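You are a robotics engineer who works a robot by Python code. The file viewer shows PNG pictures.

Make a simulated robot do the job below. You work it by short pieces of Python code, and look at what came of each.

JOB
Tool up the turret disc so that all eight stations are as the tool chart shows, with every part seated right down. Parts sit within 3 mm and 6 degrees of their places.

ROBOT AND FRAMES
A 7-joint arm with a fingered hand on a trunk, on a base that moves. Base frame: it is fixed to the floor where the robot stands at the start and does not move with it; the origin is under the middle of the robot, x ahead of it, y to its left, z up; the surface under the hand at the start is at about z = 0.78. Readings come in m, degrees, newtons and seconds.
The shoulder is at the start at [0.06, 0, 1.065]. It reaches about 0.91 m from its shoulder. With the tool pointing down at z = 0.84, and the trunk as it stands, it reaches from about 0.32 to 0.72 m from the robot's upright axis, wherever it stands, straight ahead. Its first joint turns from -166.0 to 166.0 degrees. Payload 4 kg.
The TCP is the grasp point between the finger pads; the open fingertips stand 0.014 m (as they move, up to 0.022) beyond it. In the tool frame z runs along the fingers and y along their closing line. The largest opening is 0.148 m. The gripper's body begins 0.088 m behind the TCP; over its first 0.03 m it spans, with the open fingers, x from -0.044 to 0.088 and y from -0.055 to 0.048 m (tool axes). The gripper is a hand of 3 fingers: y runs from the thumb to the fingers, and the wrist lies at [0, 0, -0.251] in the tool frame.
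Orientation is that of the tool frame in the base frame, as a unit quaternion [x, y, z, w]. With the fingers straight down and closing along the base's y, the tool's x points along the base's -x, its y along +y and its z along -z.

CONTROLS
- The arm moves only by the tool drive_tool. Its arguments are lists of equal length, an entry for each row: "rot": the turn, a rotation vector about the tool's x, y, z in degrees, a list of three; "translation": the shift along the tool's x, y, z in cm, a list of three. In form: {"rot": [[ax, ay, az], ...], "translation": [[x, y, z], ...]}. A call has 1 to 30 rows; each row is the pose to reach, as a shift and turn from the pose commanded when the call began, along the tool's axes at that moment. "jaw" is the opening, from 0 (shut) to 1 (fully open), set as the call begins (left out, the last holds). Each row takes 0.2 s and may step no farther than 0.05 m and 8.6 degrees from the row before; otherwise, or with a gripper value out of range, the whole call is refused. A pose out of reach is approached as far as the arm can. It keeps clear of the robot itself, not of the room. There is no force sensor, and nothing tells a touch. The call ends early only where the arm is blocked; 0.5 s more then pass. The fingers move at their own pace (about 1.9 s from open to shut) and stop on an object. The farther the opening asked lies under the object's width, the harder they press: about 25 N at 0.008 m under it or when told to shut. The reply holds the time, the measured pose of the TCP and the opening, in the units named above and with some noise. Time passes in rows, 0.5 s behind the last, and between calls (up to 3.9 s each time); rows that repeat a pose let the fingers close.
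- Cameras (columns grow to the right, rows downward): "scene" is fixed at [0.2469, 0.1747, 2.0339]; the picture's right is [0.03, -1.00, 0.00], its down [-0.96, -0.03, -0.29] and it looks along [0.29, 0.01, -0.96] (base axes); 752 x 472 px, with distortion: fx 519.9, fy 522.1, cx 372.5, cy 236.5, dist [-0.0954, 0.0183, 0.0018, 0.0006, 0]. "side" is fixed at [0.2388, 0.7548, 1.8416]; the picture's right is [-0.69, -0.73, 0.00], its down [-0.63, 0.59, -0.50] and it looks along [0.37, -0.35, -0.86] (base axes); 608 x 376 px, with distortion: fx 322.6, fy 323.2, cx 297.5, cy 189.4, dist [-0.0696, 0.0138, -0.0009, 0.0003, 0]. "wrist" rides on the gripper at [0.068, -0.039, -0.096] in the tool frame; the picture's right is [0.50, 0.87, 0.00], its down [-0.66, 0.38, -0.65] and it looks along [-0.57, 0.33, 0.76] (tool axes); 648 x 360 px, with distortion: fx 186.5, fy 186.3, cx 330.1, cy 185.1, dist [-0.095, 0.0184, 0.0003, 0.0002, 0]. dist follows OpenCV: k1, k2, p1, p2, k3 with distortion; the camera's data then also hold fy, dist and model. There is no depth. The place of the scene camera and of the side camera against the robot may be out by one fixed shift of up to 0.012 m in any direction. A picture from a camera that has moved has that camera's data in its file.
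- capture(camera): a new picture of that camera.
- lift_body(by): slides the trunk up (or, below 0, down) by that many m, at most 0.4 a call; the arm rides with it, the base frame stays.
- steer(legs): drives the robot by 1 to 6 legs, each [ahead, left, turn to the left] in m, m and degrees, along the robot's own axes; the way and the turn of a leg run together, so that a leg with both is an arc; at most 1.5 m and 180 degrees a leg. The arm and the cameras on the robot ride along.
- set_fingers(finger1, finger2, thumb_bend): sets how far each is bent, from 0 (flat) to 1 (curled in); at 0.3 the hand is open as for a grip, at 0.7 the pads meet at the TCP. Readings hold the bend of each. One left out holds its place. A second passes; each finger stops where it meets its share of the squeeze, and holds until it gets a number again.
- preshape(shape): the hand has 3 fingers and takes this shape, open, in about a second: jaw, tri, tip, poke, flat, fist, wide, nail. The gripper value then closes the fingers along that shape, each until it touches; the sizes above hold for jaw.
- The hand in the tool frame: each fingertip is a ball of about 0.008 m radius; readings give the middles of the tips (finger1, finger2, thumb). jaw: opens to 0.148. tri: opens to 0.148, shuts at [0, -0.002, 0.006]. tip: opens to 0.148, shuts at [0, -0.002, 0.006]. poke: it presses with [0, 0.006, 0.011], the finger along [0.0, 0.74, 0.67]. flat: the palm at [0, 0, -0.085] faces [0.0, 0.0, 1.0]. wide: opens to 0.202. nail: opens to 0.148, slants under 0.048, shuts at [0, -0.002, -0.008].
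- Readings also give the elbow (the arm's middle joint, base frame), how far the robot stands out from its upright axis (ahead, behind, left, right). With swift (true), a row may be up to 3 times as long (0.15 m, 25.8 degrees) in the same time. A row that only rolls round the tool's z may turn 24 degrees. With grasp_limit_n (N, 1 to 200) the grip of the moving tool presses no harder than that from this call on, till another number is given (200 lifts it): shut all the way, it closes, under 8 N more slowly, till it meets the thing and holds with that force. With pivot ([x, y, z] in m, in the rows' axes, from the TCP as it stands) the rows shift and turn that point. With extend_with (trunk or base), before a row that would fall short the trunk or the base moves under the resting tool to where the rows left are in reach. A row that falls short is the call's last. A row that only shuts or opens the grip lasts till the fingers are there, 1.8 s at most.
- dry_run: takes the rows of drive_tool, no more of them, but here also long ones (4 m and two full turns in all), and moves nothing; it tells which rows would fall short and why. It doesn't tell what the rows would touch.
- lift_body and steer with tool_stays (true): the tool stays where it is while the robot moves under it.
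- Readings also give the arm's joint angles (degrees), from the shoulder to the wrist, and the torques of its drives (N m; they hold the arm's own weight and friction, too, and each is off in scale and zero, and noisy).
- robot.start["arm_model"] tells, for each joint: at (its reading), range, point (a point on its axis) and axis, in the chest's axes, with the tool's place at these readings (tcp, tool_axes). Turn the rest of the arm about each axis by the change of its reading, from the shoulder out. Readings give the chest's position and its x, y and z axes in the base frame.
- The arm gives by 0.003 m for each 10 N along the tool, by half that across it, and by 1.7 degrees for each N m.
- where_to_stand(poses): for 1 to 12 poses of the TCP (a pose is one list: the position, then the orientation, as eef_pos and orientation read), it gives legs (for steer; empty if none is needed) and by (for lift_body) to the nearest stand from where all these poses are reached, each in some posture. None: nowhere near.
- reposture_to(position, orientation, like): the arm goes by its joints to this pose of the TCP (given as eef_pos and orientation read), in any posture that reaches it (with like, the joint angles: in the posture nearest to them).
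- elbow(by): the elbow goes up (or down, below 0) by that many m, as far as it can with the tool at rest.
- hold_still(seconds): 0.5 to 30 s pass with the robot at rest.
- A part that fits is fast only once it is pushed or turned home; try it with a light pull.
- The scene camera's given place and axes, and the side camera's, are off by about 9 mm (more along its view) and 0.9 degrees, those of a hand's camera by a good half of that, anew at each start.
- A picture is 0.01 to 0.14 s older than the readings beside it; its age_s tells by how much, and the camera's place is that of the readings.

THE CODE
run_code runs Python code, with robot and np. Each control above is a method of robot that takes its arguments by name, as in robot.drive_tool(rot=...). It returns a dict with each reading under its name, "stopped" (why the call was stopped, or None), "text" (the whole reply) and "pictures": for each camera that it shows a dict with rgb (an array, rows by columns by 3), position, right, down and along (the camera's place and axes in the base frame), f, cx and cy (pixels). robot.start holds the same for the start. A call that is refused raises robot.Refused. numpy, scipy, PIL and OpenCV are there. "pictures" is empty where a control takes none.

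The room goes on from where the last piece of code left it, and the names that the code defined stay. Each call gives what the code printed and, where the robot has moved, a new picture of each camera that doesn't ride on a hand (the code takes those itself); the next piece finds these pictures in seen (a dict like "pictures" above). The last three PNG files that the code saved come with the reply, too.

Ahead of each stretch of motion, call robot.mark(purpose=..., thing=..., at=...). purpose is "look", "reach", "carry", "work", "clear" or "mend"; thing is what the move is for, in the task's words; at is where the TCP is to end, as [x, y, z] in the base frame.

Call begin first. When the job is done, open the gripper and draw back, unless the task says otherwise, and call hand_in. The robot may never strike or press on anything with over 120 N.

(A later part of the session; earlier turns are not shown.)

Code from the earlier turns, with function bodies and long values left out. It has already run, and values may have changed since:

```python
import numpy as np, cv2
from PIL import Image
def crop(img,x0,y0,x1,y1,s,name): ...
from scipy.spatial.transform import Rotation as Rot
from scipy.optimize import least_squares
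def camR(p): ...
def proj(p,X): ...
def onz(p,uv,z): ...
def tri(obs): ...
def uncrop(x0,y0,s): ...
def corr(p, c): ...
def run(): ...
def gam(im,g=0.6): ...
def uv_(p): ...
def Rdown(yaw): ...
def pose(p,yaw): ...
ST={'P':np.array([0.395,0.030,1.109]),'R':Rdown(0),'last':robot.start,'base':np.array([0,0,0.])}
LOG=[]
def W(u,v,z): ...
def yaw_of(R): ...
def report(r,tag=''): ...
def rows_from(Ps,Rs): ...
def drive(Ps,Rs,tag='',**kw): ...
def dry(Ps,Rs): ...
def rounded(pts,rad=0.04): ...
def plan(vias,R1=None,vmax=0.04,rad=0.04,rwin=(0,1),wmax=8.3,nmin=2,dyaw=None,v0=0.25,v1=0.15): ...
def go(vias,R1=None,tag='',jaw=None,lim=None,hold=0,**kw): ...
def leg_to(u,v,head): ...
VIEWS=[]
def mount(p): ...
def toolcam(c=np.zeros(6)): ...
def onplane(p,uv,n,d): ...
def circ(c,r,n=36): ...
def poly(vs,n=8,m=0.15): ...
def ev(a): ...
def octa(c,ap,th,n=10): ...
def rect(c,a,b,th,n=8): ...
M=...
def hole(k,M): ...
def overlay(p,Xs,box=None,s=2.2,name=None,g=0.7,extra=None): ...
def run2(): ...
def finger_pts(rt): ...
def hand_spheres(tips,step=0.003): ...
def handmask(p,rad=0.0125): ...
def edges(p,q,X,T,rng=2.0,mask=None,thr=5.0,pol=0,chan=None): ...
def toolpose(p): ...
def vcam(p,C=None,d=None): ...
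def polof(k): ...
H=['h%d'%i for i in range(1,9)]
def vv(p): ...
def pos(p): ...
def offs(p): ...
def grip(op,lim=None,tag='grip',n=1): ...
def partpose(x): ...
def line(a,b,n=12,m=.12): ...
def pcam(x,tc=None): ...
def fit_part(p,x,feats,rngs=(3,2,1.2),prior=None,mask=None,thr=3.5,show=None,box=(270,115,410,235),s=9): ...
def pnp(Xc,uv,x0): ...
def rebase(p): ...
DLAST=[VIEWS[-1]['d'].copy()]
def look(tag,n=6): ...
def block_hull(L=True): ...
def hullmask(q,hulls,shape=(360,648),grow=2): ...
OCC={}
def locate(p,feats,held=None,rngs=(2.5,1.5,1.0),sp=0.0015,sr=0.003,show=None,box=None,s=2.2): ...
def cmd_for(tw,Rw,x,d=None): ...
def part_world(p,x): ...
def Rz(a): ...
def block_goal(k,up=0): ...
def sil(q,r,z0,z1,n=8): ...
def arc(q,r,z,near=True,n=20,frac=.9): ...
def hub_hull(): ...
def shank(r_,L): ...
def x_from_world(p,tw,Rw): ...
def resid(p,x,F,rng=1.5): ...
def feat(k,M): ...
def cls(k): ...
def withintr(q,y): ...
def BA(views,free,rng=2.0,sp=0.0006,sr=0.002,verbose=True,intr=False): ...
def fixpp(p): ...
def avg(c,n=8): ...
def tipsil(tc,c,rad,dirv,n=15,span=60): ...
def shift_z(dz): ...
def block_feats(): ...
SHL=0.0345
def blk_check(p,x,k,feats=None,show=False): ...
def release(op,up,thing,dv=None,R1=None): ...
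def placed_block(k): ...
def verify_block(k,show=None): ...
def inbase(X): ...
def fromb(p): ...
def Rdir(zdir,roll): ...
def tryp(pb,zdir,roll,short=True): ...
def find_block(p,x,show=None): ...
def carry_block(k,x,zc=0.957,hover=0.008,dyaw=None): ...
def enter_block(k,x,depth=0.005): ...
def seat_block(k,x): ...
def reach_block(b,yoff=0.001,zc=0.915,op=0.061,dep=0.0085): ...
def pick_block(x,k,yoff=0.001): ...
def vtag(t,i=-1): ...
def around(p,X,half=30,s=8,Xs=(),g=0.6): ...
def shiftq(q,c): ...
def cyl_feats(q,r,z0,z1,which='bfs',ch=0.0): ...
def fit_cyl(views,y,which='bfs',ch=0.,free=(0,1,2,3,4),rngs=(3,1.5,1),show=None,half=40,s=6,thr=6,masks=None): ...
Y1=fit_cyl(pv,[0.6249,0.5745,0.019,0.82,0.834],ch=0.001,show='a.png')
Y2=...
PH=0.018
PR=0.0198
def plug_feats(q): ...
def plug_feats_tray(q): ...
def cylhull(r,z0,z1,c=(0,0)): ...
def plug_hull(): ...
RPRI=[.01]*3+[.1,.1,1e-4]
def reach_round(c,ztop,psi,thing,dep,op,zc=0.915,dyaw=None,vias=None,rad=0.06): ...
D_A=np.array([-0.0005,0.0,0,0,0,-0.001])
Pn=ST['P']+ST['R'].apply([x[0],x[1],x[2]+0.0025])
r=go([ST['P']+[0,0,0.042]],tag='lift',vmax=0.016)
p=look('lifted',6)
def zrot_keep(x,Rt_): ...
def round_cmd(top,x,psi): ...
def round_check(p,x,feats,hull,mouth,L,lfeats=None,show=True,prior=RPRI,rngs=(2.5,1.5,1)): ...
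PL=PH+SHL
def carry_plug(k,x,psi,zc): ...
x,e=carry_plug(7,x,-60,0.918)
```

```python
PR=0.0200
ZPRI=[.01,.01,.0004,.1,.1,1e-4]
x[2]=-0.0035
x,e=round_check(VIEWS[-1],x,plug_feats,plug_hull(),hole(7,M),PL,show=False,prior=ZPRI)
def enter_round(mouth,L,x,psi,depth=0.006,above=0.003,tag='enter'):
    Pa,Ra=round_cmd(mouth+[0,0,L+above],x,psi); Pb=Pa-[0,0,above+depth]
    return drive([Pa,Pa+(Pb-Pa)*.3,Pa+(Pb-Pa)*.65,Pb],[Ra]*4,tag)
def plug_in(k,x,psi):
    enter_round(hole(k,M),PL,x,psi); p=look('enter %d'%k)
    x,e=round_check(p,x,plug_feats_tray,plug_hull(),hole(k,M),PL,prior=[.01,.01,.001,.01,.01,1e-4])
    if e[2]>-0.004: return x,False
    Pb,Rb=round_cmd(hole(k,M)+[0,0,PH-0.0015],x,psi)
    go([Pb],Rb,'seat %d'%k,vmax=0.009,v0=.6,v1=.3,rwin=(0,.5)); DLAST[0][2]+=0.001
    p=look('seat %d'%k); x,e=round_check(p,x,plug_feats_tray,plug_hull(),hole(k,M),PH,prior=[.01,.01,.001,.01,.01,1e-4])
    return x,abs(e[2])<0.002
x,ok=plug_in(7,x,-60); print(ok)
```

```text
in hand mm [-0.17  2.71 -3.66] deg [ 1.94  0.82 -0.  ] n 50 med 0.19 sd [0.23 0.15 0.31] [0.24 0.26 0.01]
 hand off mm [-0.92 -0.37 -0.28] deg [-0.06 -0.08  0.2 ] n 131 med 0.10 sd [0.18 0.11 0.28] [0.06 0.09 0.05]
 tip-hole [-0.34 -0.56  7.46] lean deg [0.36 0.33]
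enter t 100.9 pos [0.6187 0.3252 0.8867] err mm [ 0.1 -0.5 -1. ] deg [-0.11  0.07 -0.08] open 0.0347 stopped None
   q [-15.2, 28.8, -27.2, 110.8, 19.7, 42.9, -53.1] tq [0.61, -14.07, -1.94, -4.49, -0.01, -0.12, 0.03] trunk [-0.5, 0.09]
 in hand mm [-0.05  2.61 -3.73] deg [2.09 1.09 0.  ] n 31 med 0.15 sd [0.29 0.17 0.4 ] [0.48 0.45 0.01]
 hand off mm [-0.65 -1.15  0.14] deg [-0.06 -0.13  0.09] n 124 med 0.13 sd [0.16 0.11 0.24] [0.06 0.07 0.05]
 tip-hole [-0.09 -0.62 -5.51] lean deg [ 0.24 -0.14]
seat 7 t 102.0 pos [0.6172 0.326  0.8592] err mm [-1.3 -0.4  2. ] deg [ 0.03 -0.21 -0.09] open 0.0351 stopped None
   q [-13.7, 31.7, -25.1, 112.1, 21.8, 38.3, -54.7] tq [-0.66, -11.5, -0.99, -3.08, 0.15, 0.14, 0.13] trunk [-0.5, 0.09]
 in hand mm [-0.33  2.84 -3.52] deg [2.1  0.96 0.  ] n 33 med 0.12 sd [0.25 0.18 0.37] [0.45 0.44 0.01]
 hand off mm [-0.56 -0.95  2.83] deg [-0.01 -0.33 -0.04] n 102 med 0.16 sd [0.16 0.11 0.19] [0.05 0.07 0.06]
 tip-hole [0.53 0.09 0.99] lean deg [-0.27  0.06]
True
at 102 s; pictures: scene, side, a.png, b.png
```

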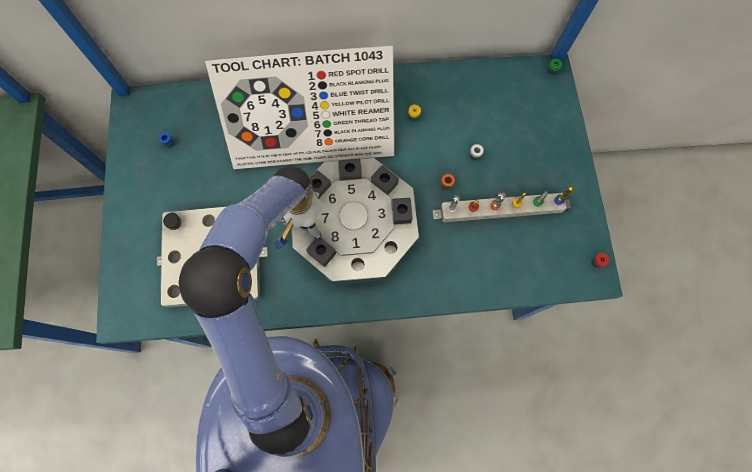

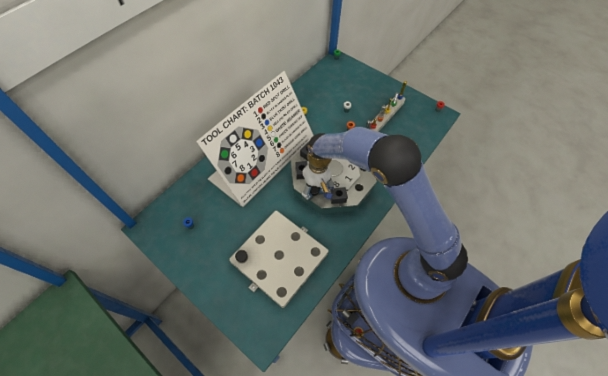

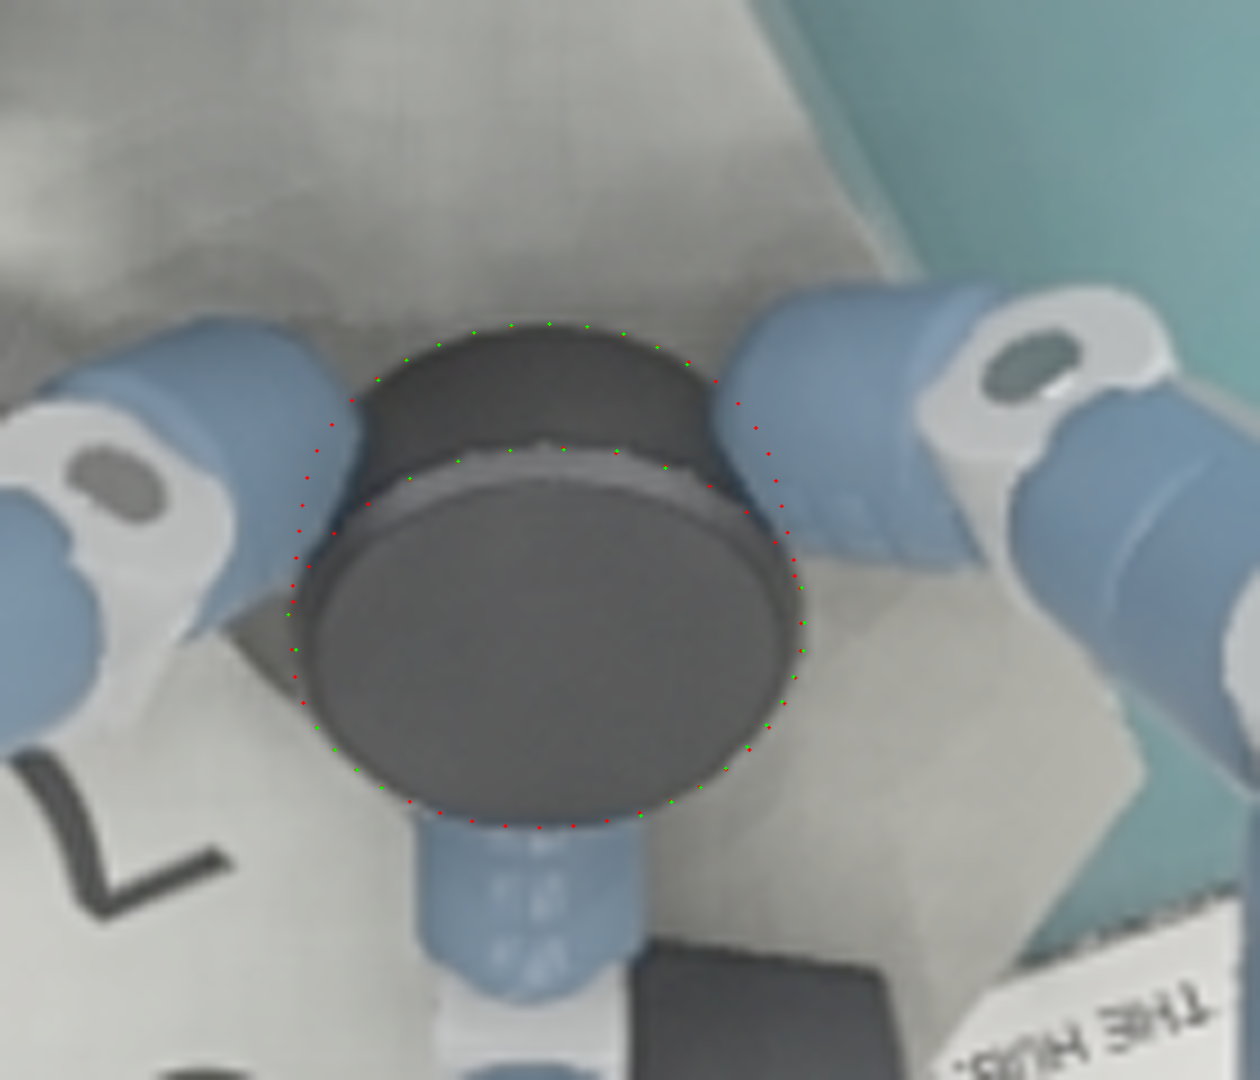

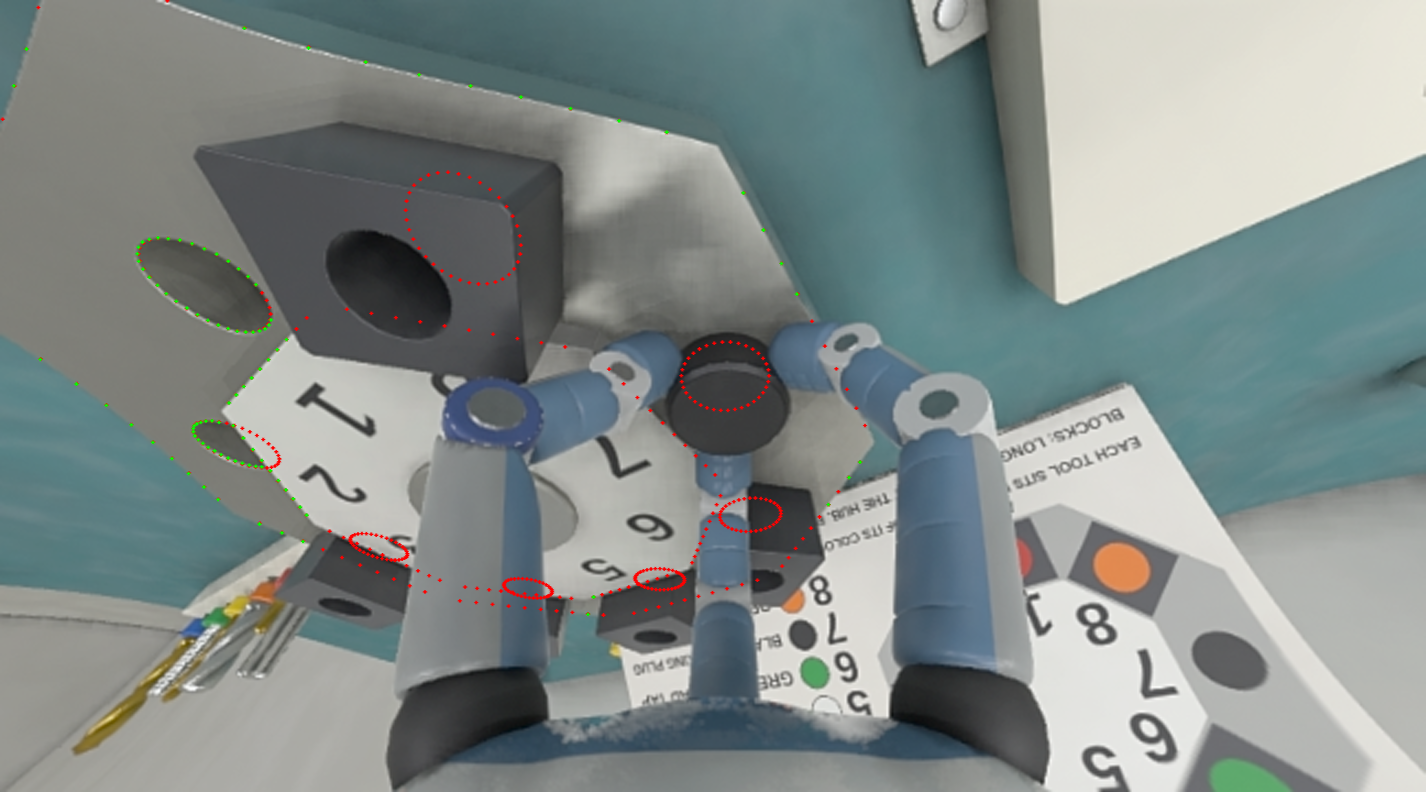

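```python
release(0.044,0.045,'black blanking plug in station 7')
def verify_plug(k,show='c.png'):
    OCC['P%d'%k]=[cylhull(0.0205,M['dz'],M['dz']+PH,hole(k,M))]
    DLAST[0][2]=0; DLAST[0][3:5]=0; p=look('after %d'%k); locate(p,H+['oct','hub']); p['occ']=dict(OCC); p.pop('xmask')
    y=fit_cyl([p],[*hole(k,M)[:2],PR,M['dz'],M['dz']+PH],ch=0.0018,free=(0,1,4),show=show); print(' plug',k,(y[:2]-hole(k,M)[:2])*1000,(y[4]-M['dz'])*1000)
verify_plug(7)
p=reach_round(Y2,0.838,-45,'black blanking plug',0.003,0.050,zc=0.905)
x=fit_part(p,[0,0,-0.002,0,0,0],plug_feats_tray,(3,1.5,1),prior=[.01,.01,.001,.005,.005,1e-4],mask=handmask(p,0.01))
assert np.abs(x[:2]).max()<0.003
Pn=ST['P']+ST['R'].apply([x[0],x[1],x[2]+0.0022])
r=drive([Pn]*3,[ST['R']]*3,'grip',jaw=0.); print(r['fingertips'],r['bend'])
robot.mark(purpose='carry',thing='black blanking plug for station 2',at=(hole(2,M)+[0,0,0.016]).tolist())
r=go([ST['P']+[0,0,0.042]],tag='lift',vmax=0.016); print(r['fingertips'],r['bend'])
p=look('lifted',6); x=fit_part(p,[0,0.002,-0.0028,0.02,0,0],plug_feats,(3,1.5,1),prior=[.01,.01,.0007,.1,.1,1e-4],mask=handmask(p,0.01),show='b.png')
```

```text
release t 104.0 pos [0.619  0.3263 0.9025] err mm [ 0.5 -0.1  0.3] deg [ 0.03 -0.21 -0.19] open 0.0438 stopped None
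   q [-15.6, 26.8, -27.3, 110.6, 18.1, 44.2, -51.6] tq [0.12, -13.05, -2.23, -4.91, -0.11, -0.01, 0.08] trunk [-0.5, 0.09]
 hand off mm [-0.56 -0.76  0.25] deg [ 0.06 -0.26 -0.06] n 128 med 0.14 sd [0.19 0.11 0.25] [0.06 0.08 0.06]
 cyl [0.62   0.3269 0.02   0.8447 0.8614] [(39, 0.1)]
 plug 7 [0.1647 0.1413] 16.648202813777324
to black blanking plug t 106.9 pos [0.6145 0.6584 0.8354] err mm [-0.2  0.1  0.4] deg [0.15 0.07 0.08] open 0.0493 stopped None
   q [-42.2, 49.6, -18.1, 81.0, 17.6, 52.2, -25.9] tq [0.49, -19.02, -2.0, -4.68, -0.01, -0.1, 0.01] trunk [-0.5, 0.09]
 in hand mm [ 0.09  0.49 -1.49] deg [-0.04  0.04 -0.  ] n 55 med 0.25 sd [0.21 0.14 0.31] [0.27 0.28 0.01]
grip t 108.2 pos [0.6145 0.6587 0.8349] err mm [-0.4 -0.1  0.6] deg [0.15 0.07 0.08] open 0.0358 stopped None
   q [-42.2, 49.6, -18.1, 81.0, 17.6, 52.1, -25.9] tq [0.42, -19.14, -2.17, -4.99, -0.1, -0.07, 0.05] trunk [-0.5, 0.09]
[[0.021, 0.0127, 0.0059], [-0.022, 0.013, 0.0044], [-0.0008, -0.0243, 0.0054]] [0.61, 0.61, 0.6]
lift t 109.4 pos [0.6146 0.6589 0.8772] err mm [-0.3  0.1  0.9] deg [0.15 0.07 0.08] open 0.0356 stopped None
   q [-42.6, 45.8, -18.7, 80.0, 16.1, 56.8, -24.9] tq [0.48, -18.19, -2.1, -5.59, -0.06, 0.02, 0.03] trunk [-0.5, 0.09]
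[[0.0206, 0.0119, 0.0059], [-0.0215, 0.0125, 0.0051], [-0.0008, -0.0243, 0.0054]] [0.61, 0.61, 0.6]
 in hand mm [-1.42  1.42 -2.51] deg [ 1.08  0.6  -0.  ] n 59 med 0.25 sd [0.22 0.18 0.33] [0.26 0.24 0.01]
at 109 s; pictures: scene, side, c.png, b.png
```

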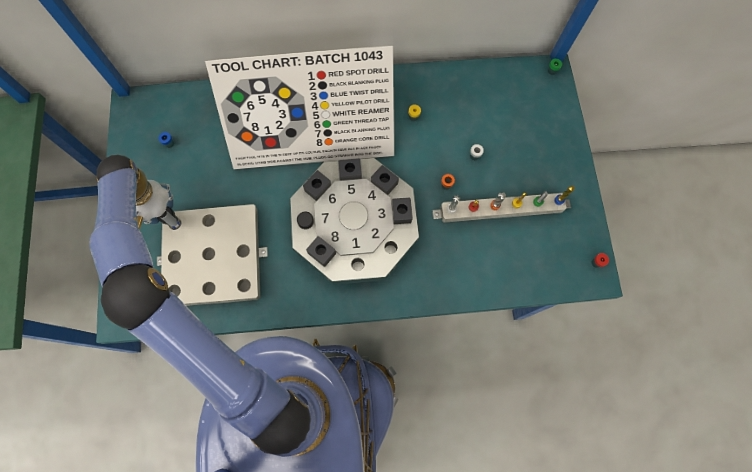

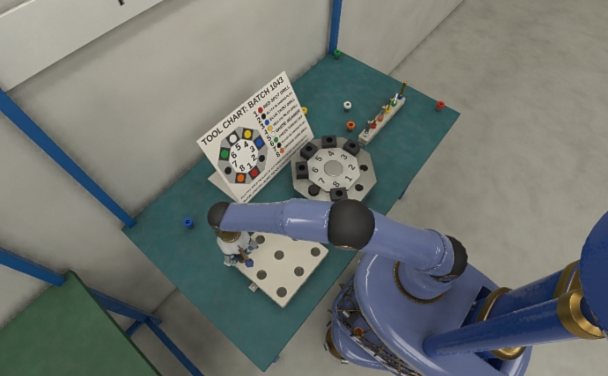

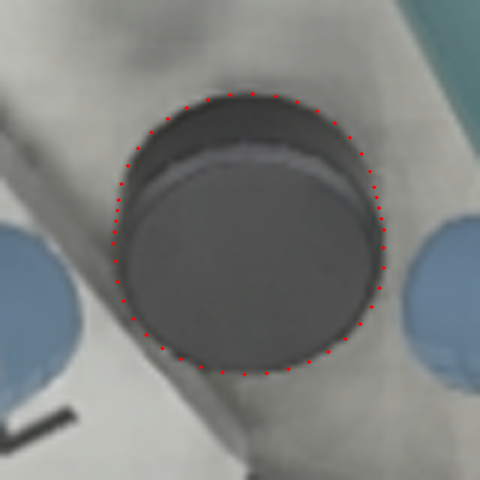

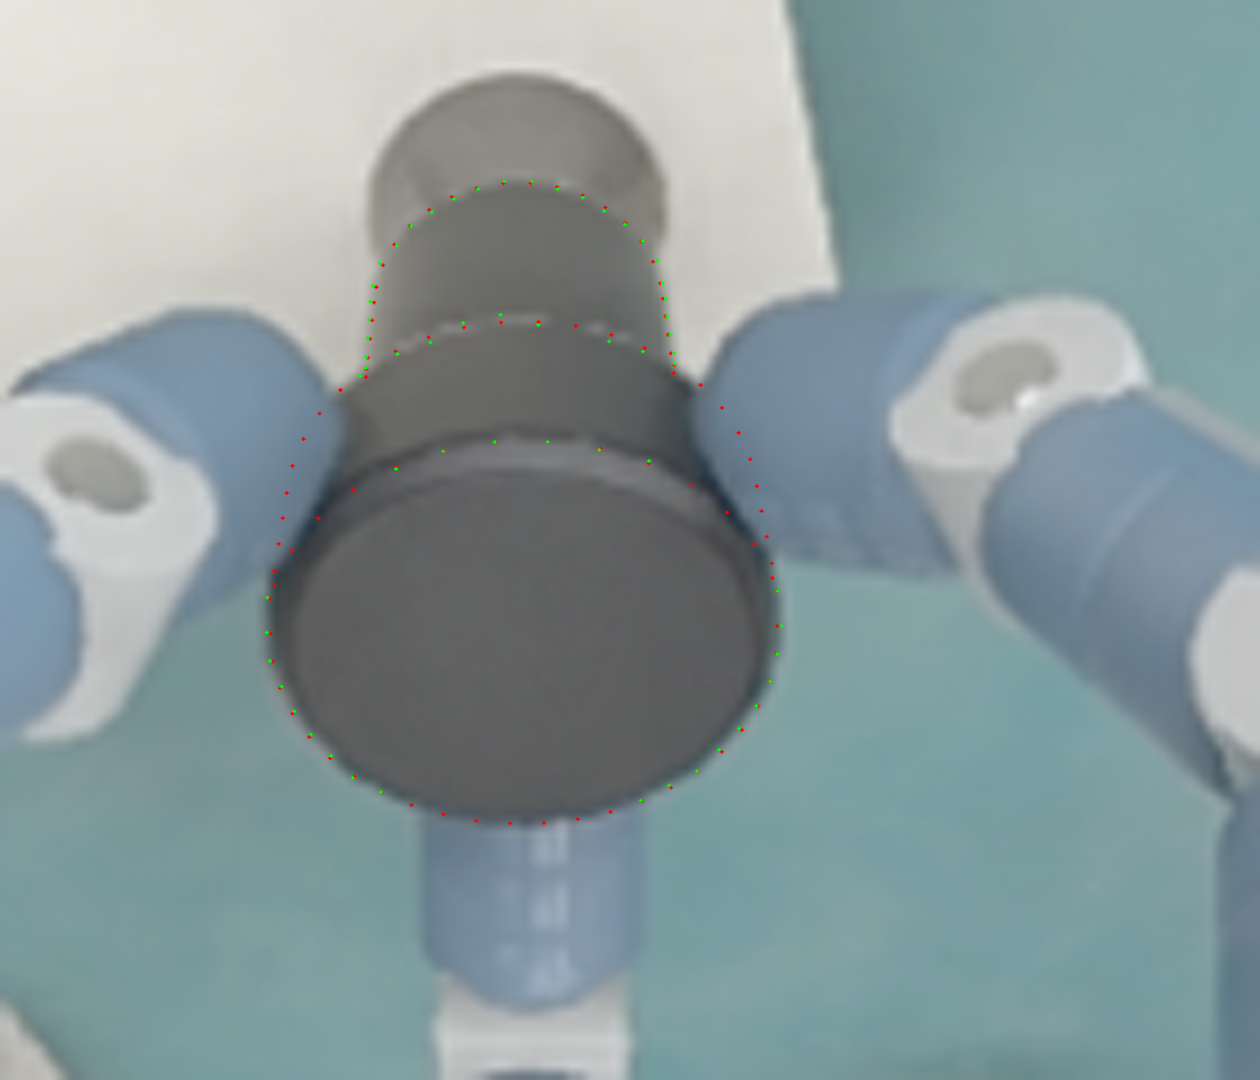

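```python
def carry_plug(k,x,psi,zc):
    DLAST[0]=D_A.copy(); Pc,Rc=round_cmd(hole(k,M)+[0,0,PL+0.008],x,psi); P0=ST['P'].copy()
    r=go([[P0[0],P0[1],zc],[Pc[0],Pc[1],zc],Pc],Rc,'over %d'%k,vmax=0.038,rad=[0.05,0.03],rwin=(.1,.9))
    p=look('over %d'%k,8); return round_check(p,x,plug_feats,plug_hull(),hole(k,M),PL,prior=ZPRI)
x,e=carry_plug(2,x,-45,0.944)
assert np.abs(e[:2]).max()<0.003 and e[2]>0.004
x,ok=plug_in(2,x,-45); print(ok)
if ok:
    release(0.044,0.045,'black blanking plug in station 2'); verify_plug(2)
```

```text
over 2 t 113.6 pos [0.563  0.1201 0.9033] err mm [ 1.2 -1.8  0.6] deg [0.05 0.23 0.19] open 0.0002 stopped None
   q [10.0, 27.9, -31.4, 110.1, 20.8, 47.0, -98.0] tq [0.01, -13.43, -2.37, -4.52, -0.14, -0.13, 0.11] trunk [-0.5, 0.09]
 in hand mm [-0.73  4.13 -2.57] deg [ 3.55  2.24 -0.  ] n 13 med 0.15 sd [0.45 0.46 0.39] [0.64 0.64 0.01]
 hand off mm [ 0.61 -1.5   1.48] deg [-0.03  0.04  0.1 ] n 90 med 0.12 sd [0.17 0.13 0.28] [0.09 0.1  0.07]
 tip-hole [-0.38  0.18  9.65] lean deg [2.85 0.97]
enter t 114.8 pos [0.5599 0.1214 0.8877] err mm [0.2 0.5 0.8] deg [-0.35  0.1  -0.17] open 0.0002 stopped None
   q [12.7, 27.5, -29.1, 113.8, 24.6, 41.6, -101.9] tq [0.83, -12.42, -1.94, -4.16, 0.02, -0.17, 0.02] trunk [-0.5, 0.09]
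 in hand mm [-0.73  3.3  -2.46] deg [ 3.56  2.22 -0.  ] n 4 med 0.12 sd [0.48 0.44 0.82] [0.57 0.57 0.01]
 hand off mm [ 0.06 -0.85  1.03] deg [-0.15  0.07 -0.04] n 77 med 0.16 sd [0.17 0.14 0.33] [0.11 0.09 0.08]
 tip-hole [-1.07 -0.13 -6.62] lean deg [0.02 0.15]
seat 2 t 116.0 pos [0.5602 0.1215 0.8576] err mm [-0.5  0.6  0.1] deg [-0.01  0.19  0.21] open 0.0002 stopped None
   q [15.4, 31.0, -26.2, 114.2, 27.5, 38.2, -105.1] tq [0.2, -14.17, -1.93, -3.84, 0.0, -0.14, 0.05] trunk [-0.5, 0.09]
 in hand mm [-0.96  4.62 -2.46] deg [ 3.57  2.21 -0.  ] n 10 med 0.18 sd [0.45 0.32 0.55] [0.56 0.56 0.01]
 hand off mm [-0.53 -0.61  1.49] deg [ 0.01 -0.01  0.11] n 68 med 0.14 sd [0.12 0.11 0.26] [0.1  0.07 0.07]
 tip-hole [ 0.42  1.18 -0.93] lean deg [-0.08 -0.14]
True
release t 118.2 pos [0.5595 0.1216 0.903 ] err mm [-1.2  0.7  0.5] deg [-0.04  0.08  0.07] open 0.0442 stopped None
   q [13.0, 25.8, -28.9, 112.9, 22.9, 44.0, -100.9] tq [0.34, -11.97, -1.95, -4.91, -0.11, -0.03, 0.09] trunk [-0.5, 0.09]
 hand off mm [-1.13 -0.02  0.63] deg [ 0.08 -0.04  0.1 ] n 86 med 0.16 sd [0.16 0.15 0.25] [0.09 0.09 0.07]
 cyl [0.5621 0.1241 0.02   0.8447 0.8656] [(3, 0.2)]
 plug 2 [-1.1369  2.0279] 20.89097807367668
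at 118 s; pictures: scene, side, a.png, b.png, c.png
```

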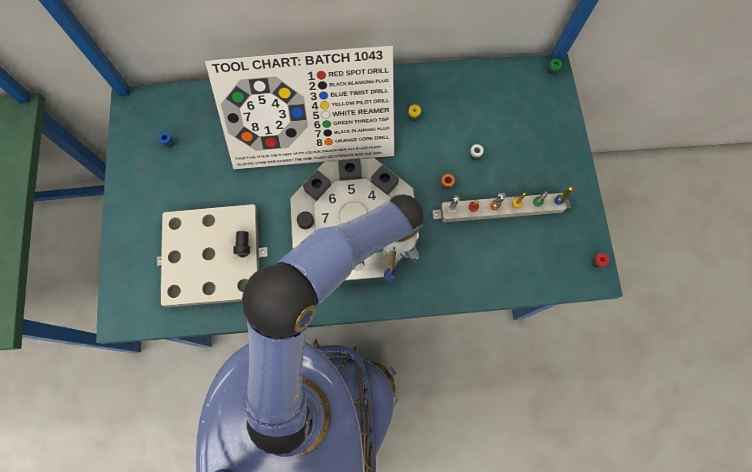

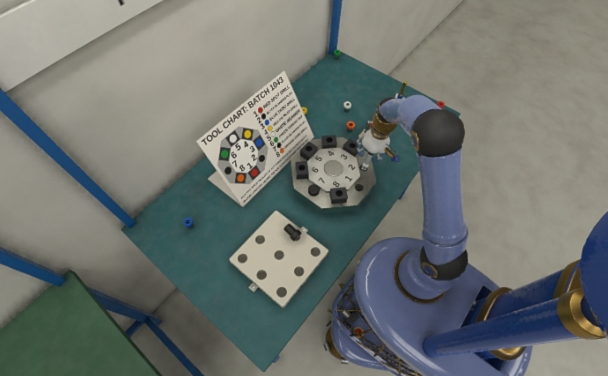

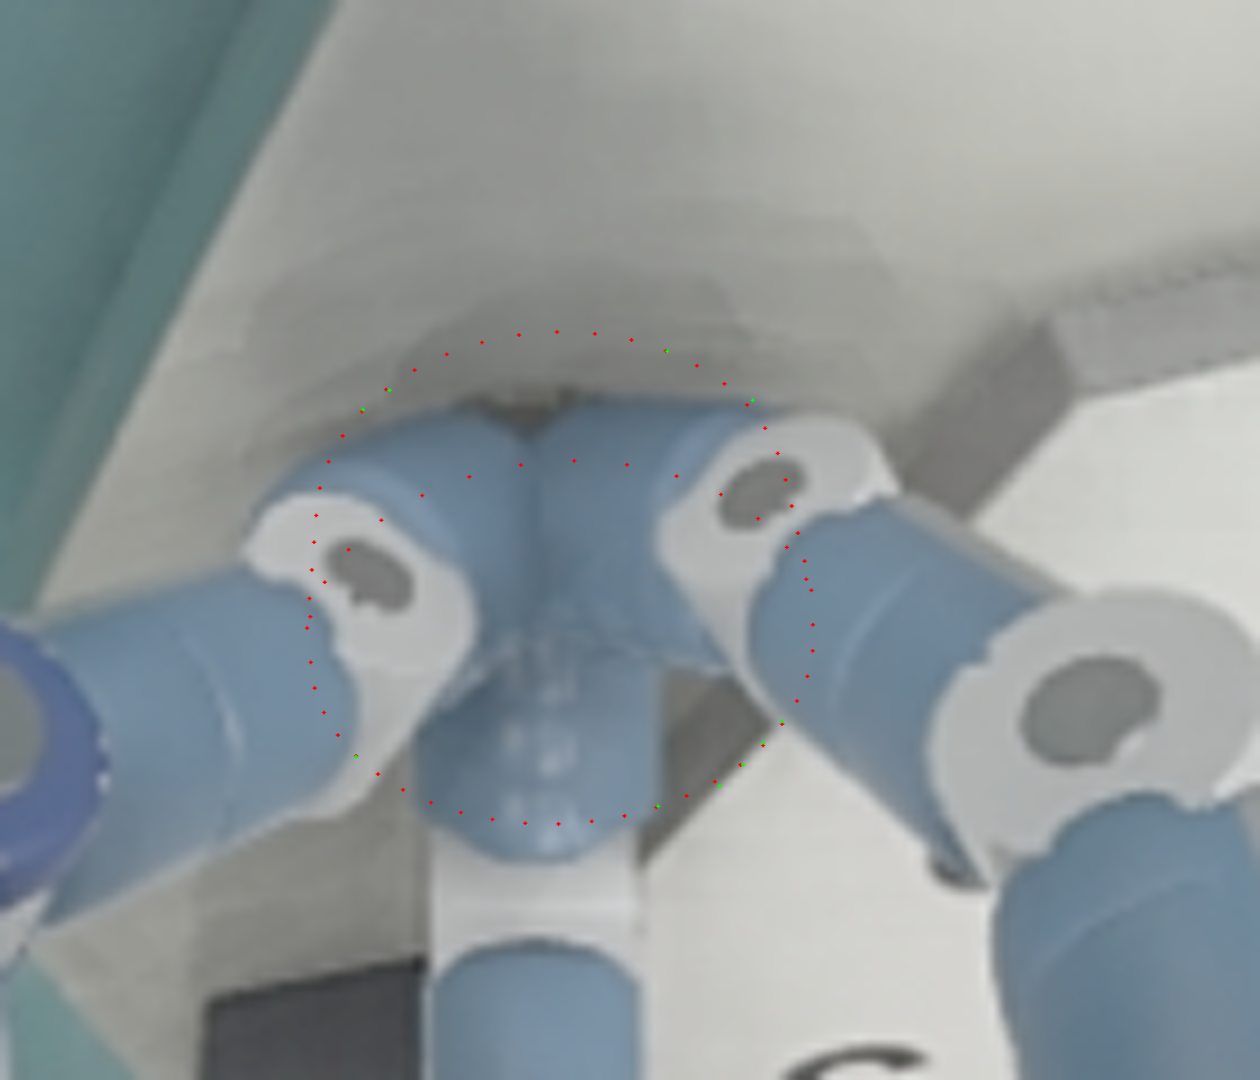

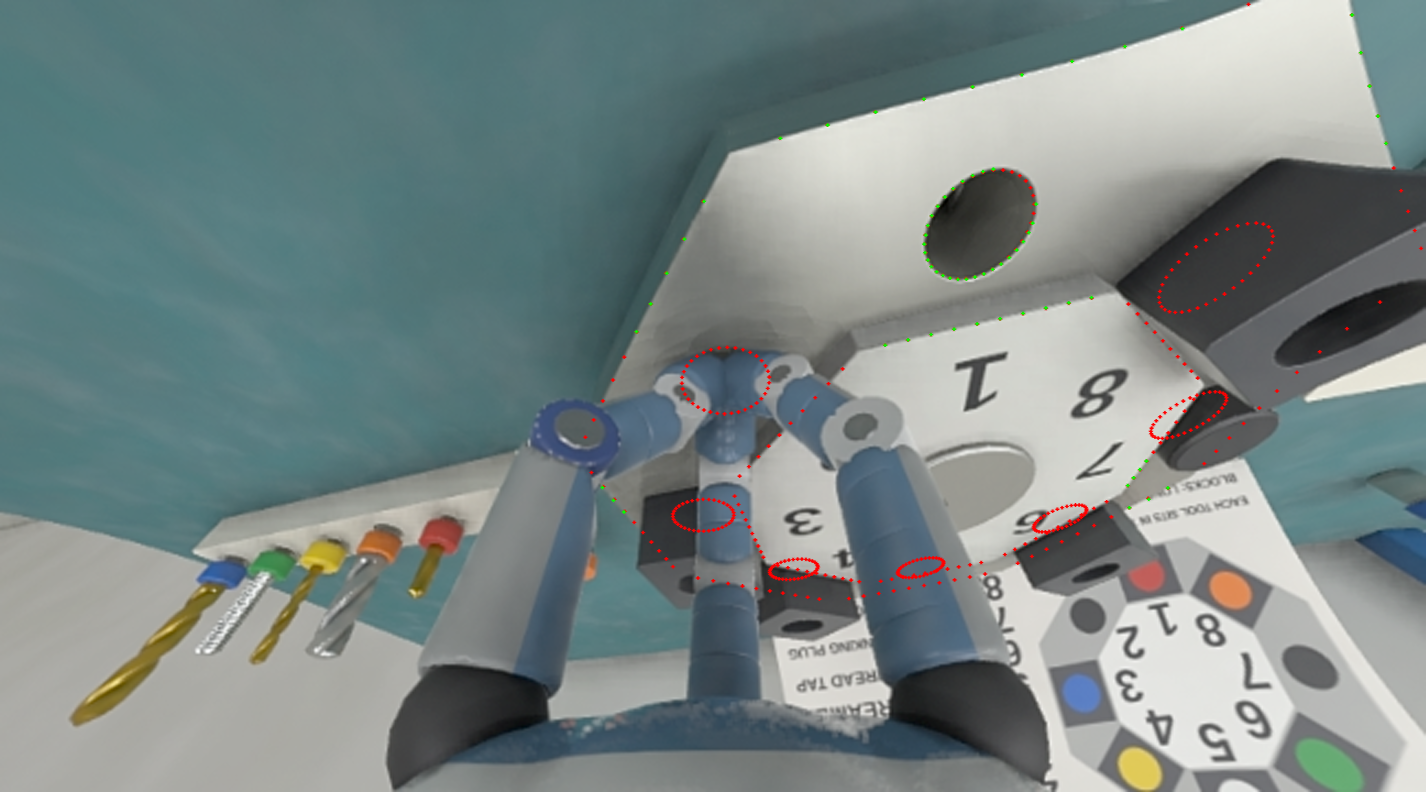

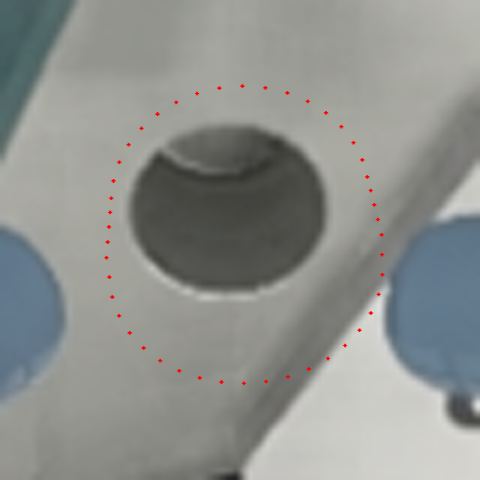

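```python
OCC.pop('P2')
l1=[p for p in VIEWS if p['tag']=='lifted'][-2]; l2=[p for p in VIEWS if p['tag']=='lifted'][-1]; o7=vtag('over 7'); fr=vtag('after 7')
def cr(p,box=(180,130,480,310),s=2.4): x0,y0,x1,y1=box; return cv2.resize(np.ascontiguousarray(gam(p['rgb'],.7)[y0:y1,x0:x1]),None,fx=s,fy=s,interpolation=cv2.INTER_CUBIC)
Image.fromarray(np.vstack([np.hstack([cr(l1),cr(l2)]),np.hstack([cr(o7),cr(fr)])])).save('a.png')
g1=gam(l1['rgb'],.7).mean(2); g2=gam(l2['rgb'],.7).mean(2)
crop(np.dstack([g1,g2,g2]).astype(np.uint8),180,130,480,310,4.8,'b.png')
S1=avg('scene',10); D1=avg('side',10)
def cr2(img,box,s): x0,y0,x1,y1=box; return cv2.resize(np.ascontiguousarray(gam(img,.6)[y0:y1,x0:x1]),None,fx=s,fy=s,interpolation=cv2.INTER_CUBIC)
Image.fromarray(np.hstack([cr2(S1['rgb'],(220,222,266,268),15),cr2(D1['rgb'],(277,217,307,247),23)])).save('c.png')
for l in LOG[-12:]: print(l['tag'],l['r']['time'],l['r']['opening'],l['r']['joint torques'])
```

```text
lift 97.1 0.0349 [0.38, -16.27, -2.31, -5.28, -0.1, 0.01, 0.09]
over 7 99.8 0.0347 [0.23, -13.59, -2.41, -4.97, -0.16, 0.0, 0.08]
enter 100.9 0.0347 [0.61, -14.07, -1.94, -4.49, -0.01, -0.12, 0.03]
seat 7 102.0 0.0351 [-0.66, -11.5, -0.99, -3.08, 0.15, 0.14, 0.13]
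release 104.0 0.0438 [0.12, -13.05, -2.23, -4.91, -0.11, -0.01, 0.08]
to black blanking plug 106.9 0.0493 [0.49, -19.02, -2.0, -4.68, -0.01, -0.1, 0.01]
grip 108.2 0.0358 [0.42, -19.14, -2.17, -4.99, -0.1, -0.07, 0.05]
lift 109.4 0.0356 [0.48, -18.19, -2.1, -5.59, -0.06, 0.02, 0.03]
over 2 113.6 0.0002 [0.01, -13.43, -2.37, -4.52, -0.14, -0.13, 0.11]
enter 114.8 0.0002 [0.83, -12.42, -1.94, -4.16, 0.02, -0.17, 0.02]
seat 2 116.0 0.0002 [0.2, -14.17, -1.93, -3.84, 0.0, -0.14, 0.05]
release 118.2 0.0442 [0.34, -11.97, -1.95, -4.91, -0.11, -0.03, 0.09]
at 118 s; pictures: a.png, b.png, c.png
```

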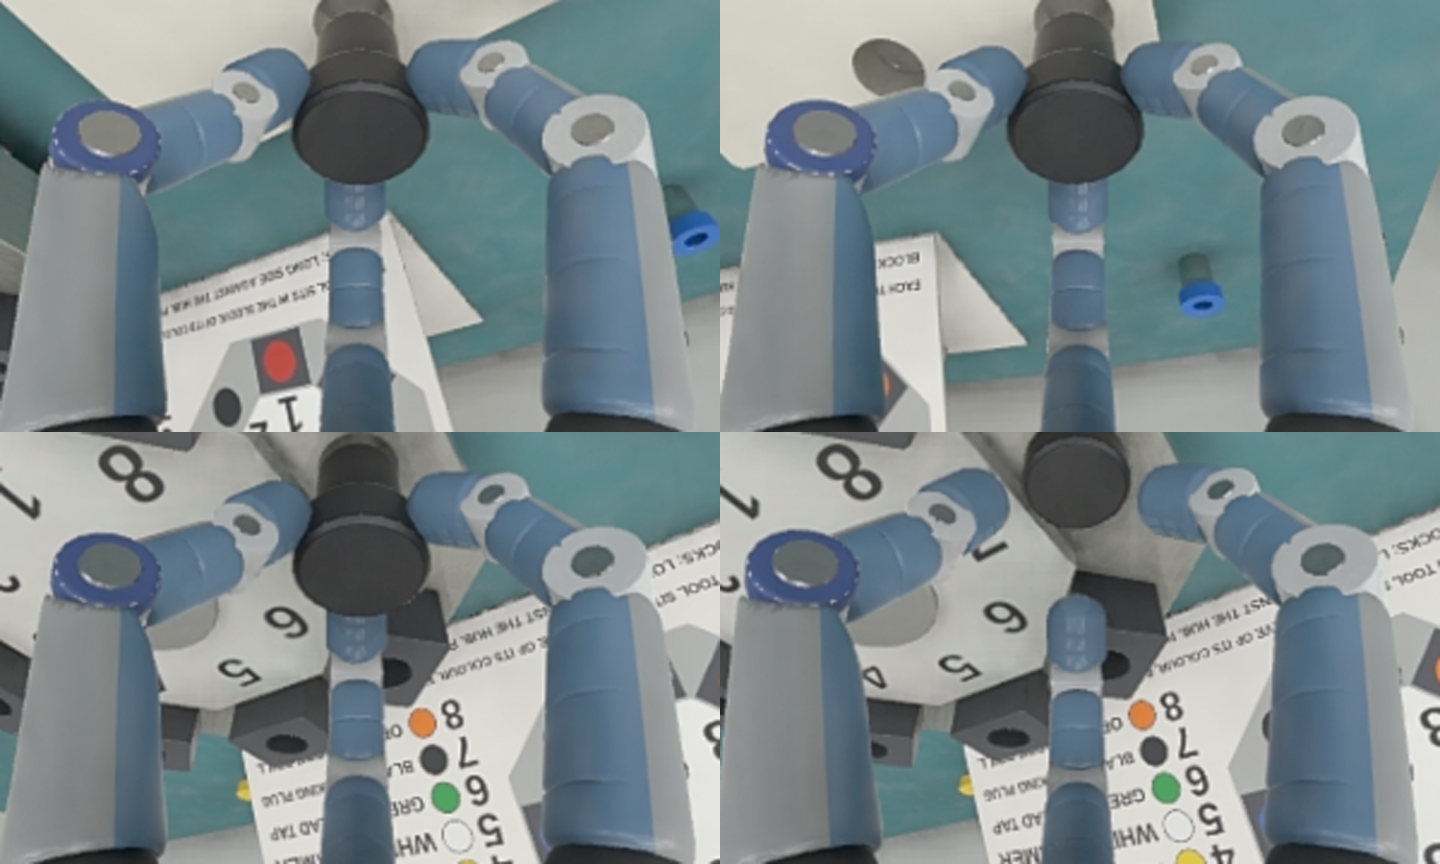

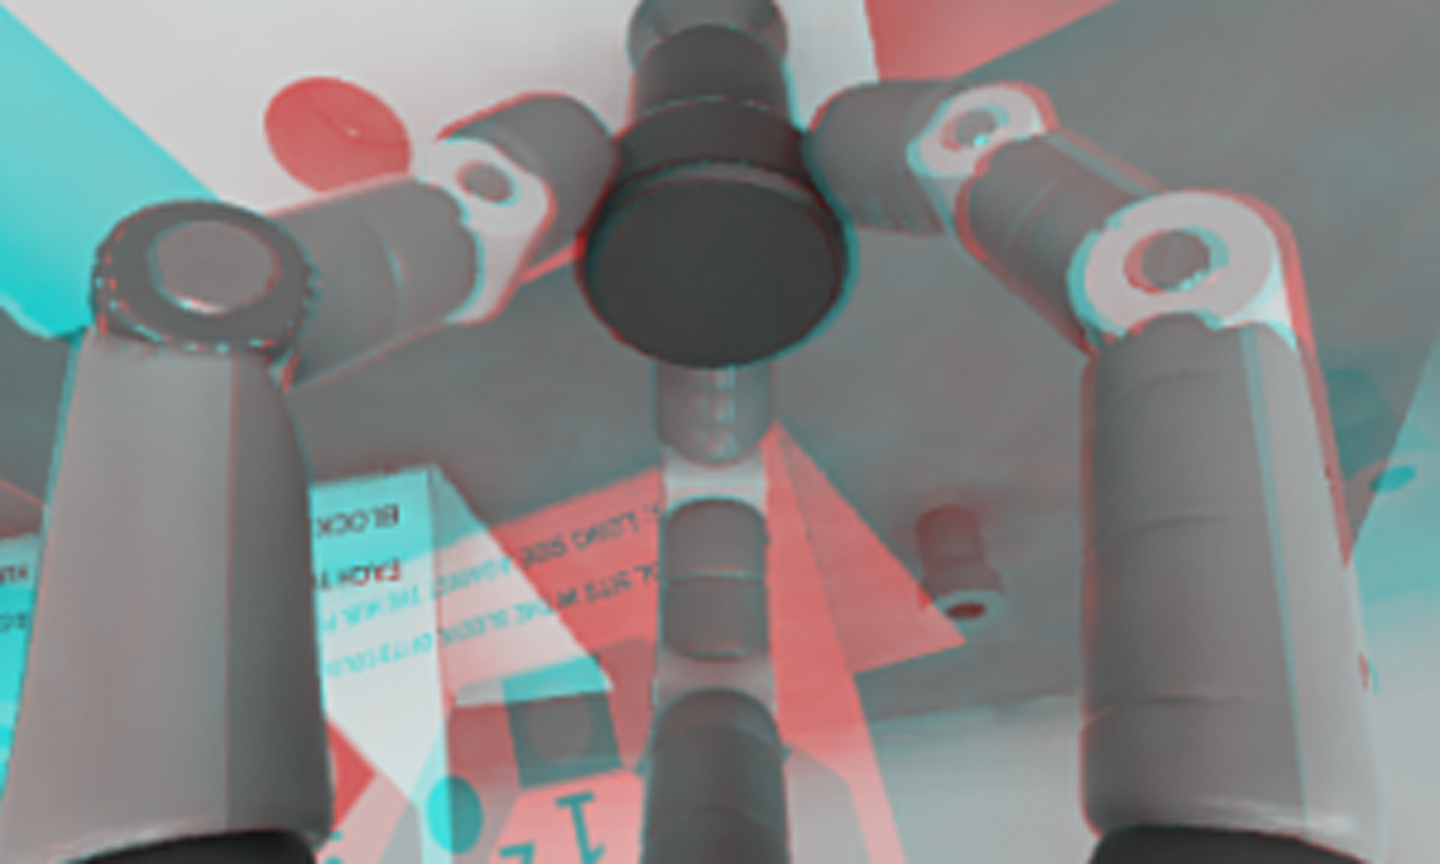

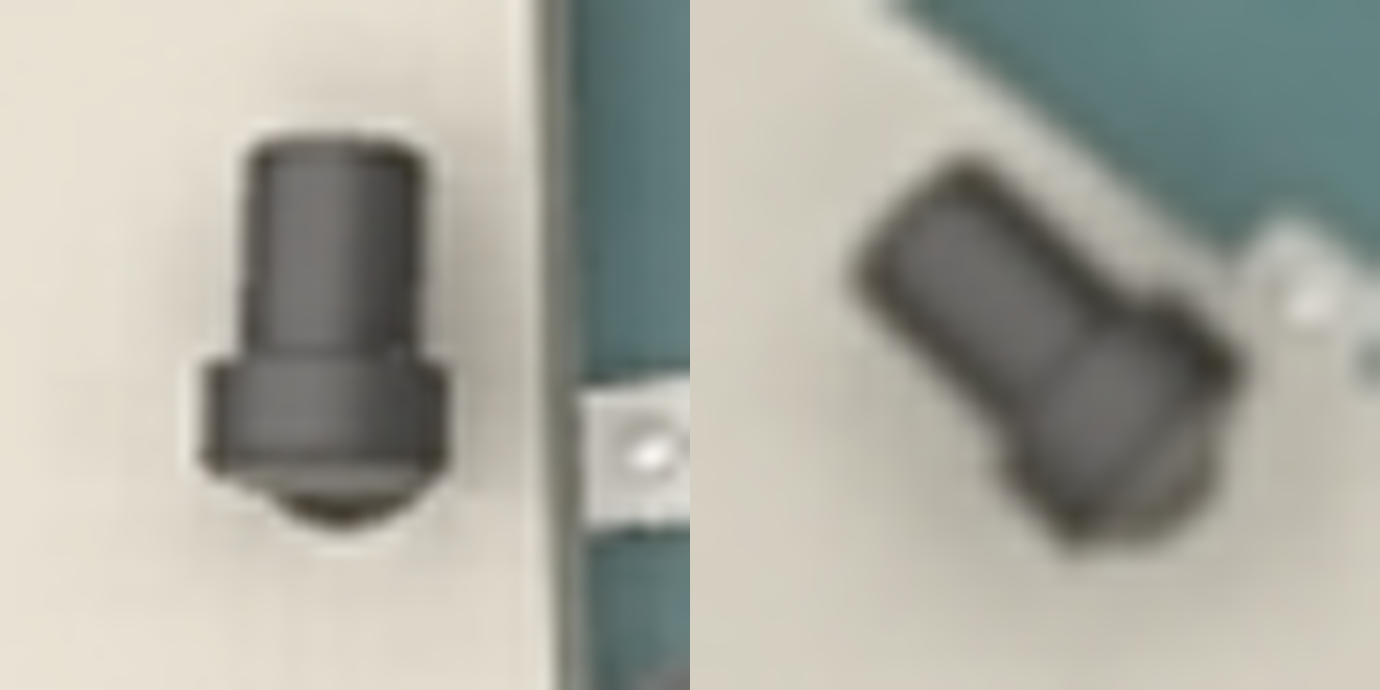

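```python
def qpart(q,t,R_):
    q2=dict(q); q2['position']=R_.inv().apply(q['position']-t); q2['right'],q2['down'],q2['along']=camR(q)@R_.as_matrix(); return q2
def stack_feats(q,cyls,ends=True):
    """outline of a stack of coaxial cylinders (r,z0,z1) seen from anywhere"""
    F={}; cz=q['position'][2]
    for i,(r,z0,z1) in enumerate(cyls):
        for j,s_ in enumerate(sil(q,r,z0,z1,max(4,int((z1-z0)/0.003)))): F['s%d%d'%(i,j)]=(*s_,0)
    if ends:
        r,z0,z1=cyls[0]; F['top']=(*arc(q,r-0.0007,z1+0.0007,cz<z1,16,.9),0)
        F['sh']=(*arc(q,r,z0,cz>z0,16,.9),0)
        r,z0,z1=cyls[-1]; F['end']=(*arc(q,r,z0,cz>z0,12,.85),0)
    return F
PLUG=[(0.02,-0.018,-0.002),(0.0145,-0.052,-0.019)]
def fit_world(views,t,R_,featf,rngs=(2.5,1.5,1),prior=[.01]*3+[.2,.2,1e-4],show=None,half=25,s=14,thr=5,wts=None):
    t=np.array(t,float); y=np.zeros(6); qs=[vcam(p) for p in views]
    pose_=lambda y:(t+y[:3],R_*Rot.from_rotvec(y[3:]))
    for rng in rngs:
        E=[]
        for p,q in zip(views,qs):
            qq=qpart(q,*pose_(y)); e=[]; mk=handmask(p,0.011) if p['cam']=='wrist' else None
            for k,f in featf(qq).items():
                I,Q,N=edges(p,qq,f[0],f[1],rng,mk,thr=thr,pol=f[2])
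                if len(I): e.append((f[0][I],Q,N))
            E.append([np.vstack([a[i] for a in e]) for i in range(3)])
        def res(y):
            r=[((proj(qpart(q,*pose_(y)),X)-Q)*N).sum(1) for q,(X,Q,N) in zip(qs,E)]; res.r=r
            r=np.concatenate(r)/.3; return np.r_[np.sign(r)*np.sqrt(np.log1p(r**2))*.7,y/prior]
        s_=least_squares(res,y,x_scale=[.001]*3+[.02]*3); y=s_.x; res(y)
    tw,Rw=pose_(y); sd=np.sqrt(np.diag(np.linalg.inv(s_.jac.T@s_.jac)))
    print(' world',np.round(tw,4),'axis',np.round(Rw.apply([0,0,1.]),3),[(len(r),round(float(np.median(abs(r))),2)) for r in res.r],'sd',np.round(sd[:3]*1000,2),np.round(np.degrees(sd[3:]),2))
    if show:
        ims=[]
        for p,q in zip(views,qs):
            Xs=[tw+Rw.apply(f[0]) for f in featf(qpart(q,tw,Rw)).values()]; ims.append(around(p,np.vstack(Xs).mean(0),half,s,Xs))
        Image.fromarray(np.hstack(ims)).save(show)
    return tw,Rw
S1['cam']='scene'; D1['cam']='side'
uS=uncrop(220,222,15); uD=uncrop(277,217,23)
a_top=tri([(vcam(S1),uS(325,468)),(vcam(D1),uD(1168-690,462))]); a_end=tri([(vcam(S1),uS(336,150)),(vcam(D1),uD(908-690,212))]); print(a_top,a_end)
ax=a_top[0]-a_end[0]; ax[2]=0; ax/=np.linalg.norm(ax)
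Rp=Rot.from_matrix(np.c_[[0,0,1.],np.cross(ax,[0,0,1.]),ax])
tp,Rp=fit_world([S1,D1],[a_top[0][0],a_top[0][1],0.827],Rp,lambda q:stack_feats(q,PLUG),show='a.png')
# tray top from its holes
M['tz']=0.812
for tz in (0.810,0.812,0.814):
    p=l2; print(tz,onz(vv(p),[uncrop(270,115,9)(518,203)],tz),Y2[:2])
```

```text
(array([0.5411, 0.479 , 0.823 ]), [[0.0, 0.3], [-0.2, -0.2]]) (array([0.5932, 0.4813, 0.8285]), [[-0.0, -0.1], [0.0, 0.0]])
 world [0.5399 0.4791 0.8223] axis [-0.994 -0.044 -0.101] [(71, 0.17), (69, 0.22)] sd [0.31 0.34 0.88] [0.59 1.2  0.01]
0.81 [[0.6116 0.6591 0.81  ]] [0.6142 0.6583]
0.812 [[0.6106 0.6593 0.812 ]] [0.6142 0.6583]
0.814 [[0.6096 0.6594 0.814 ]] [0.6142 0.6583]
at 118 s; pictures: a.png
```

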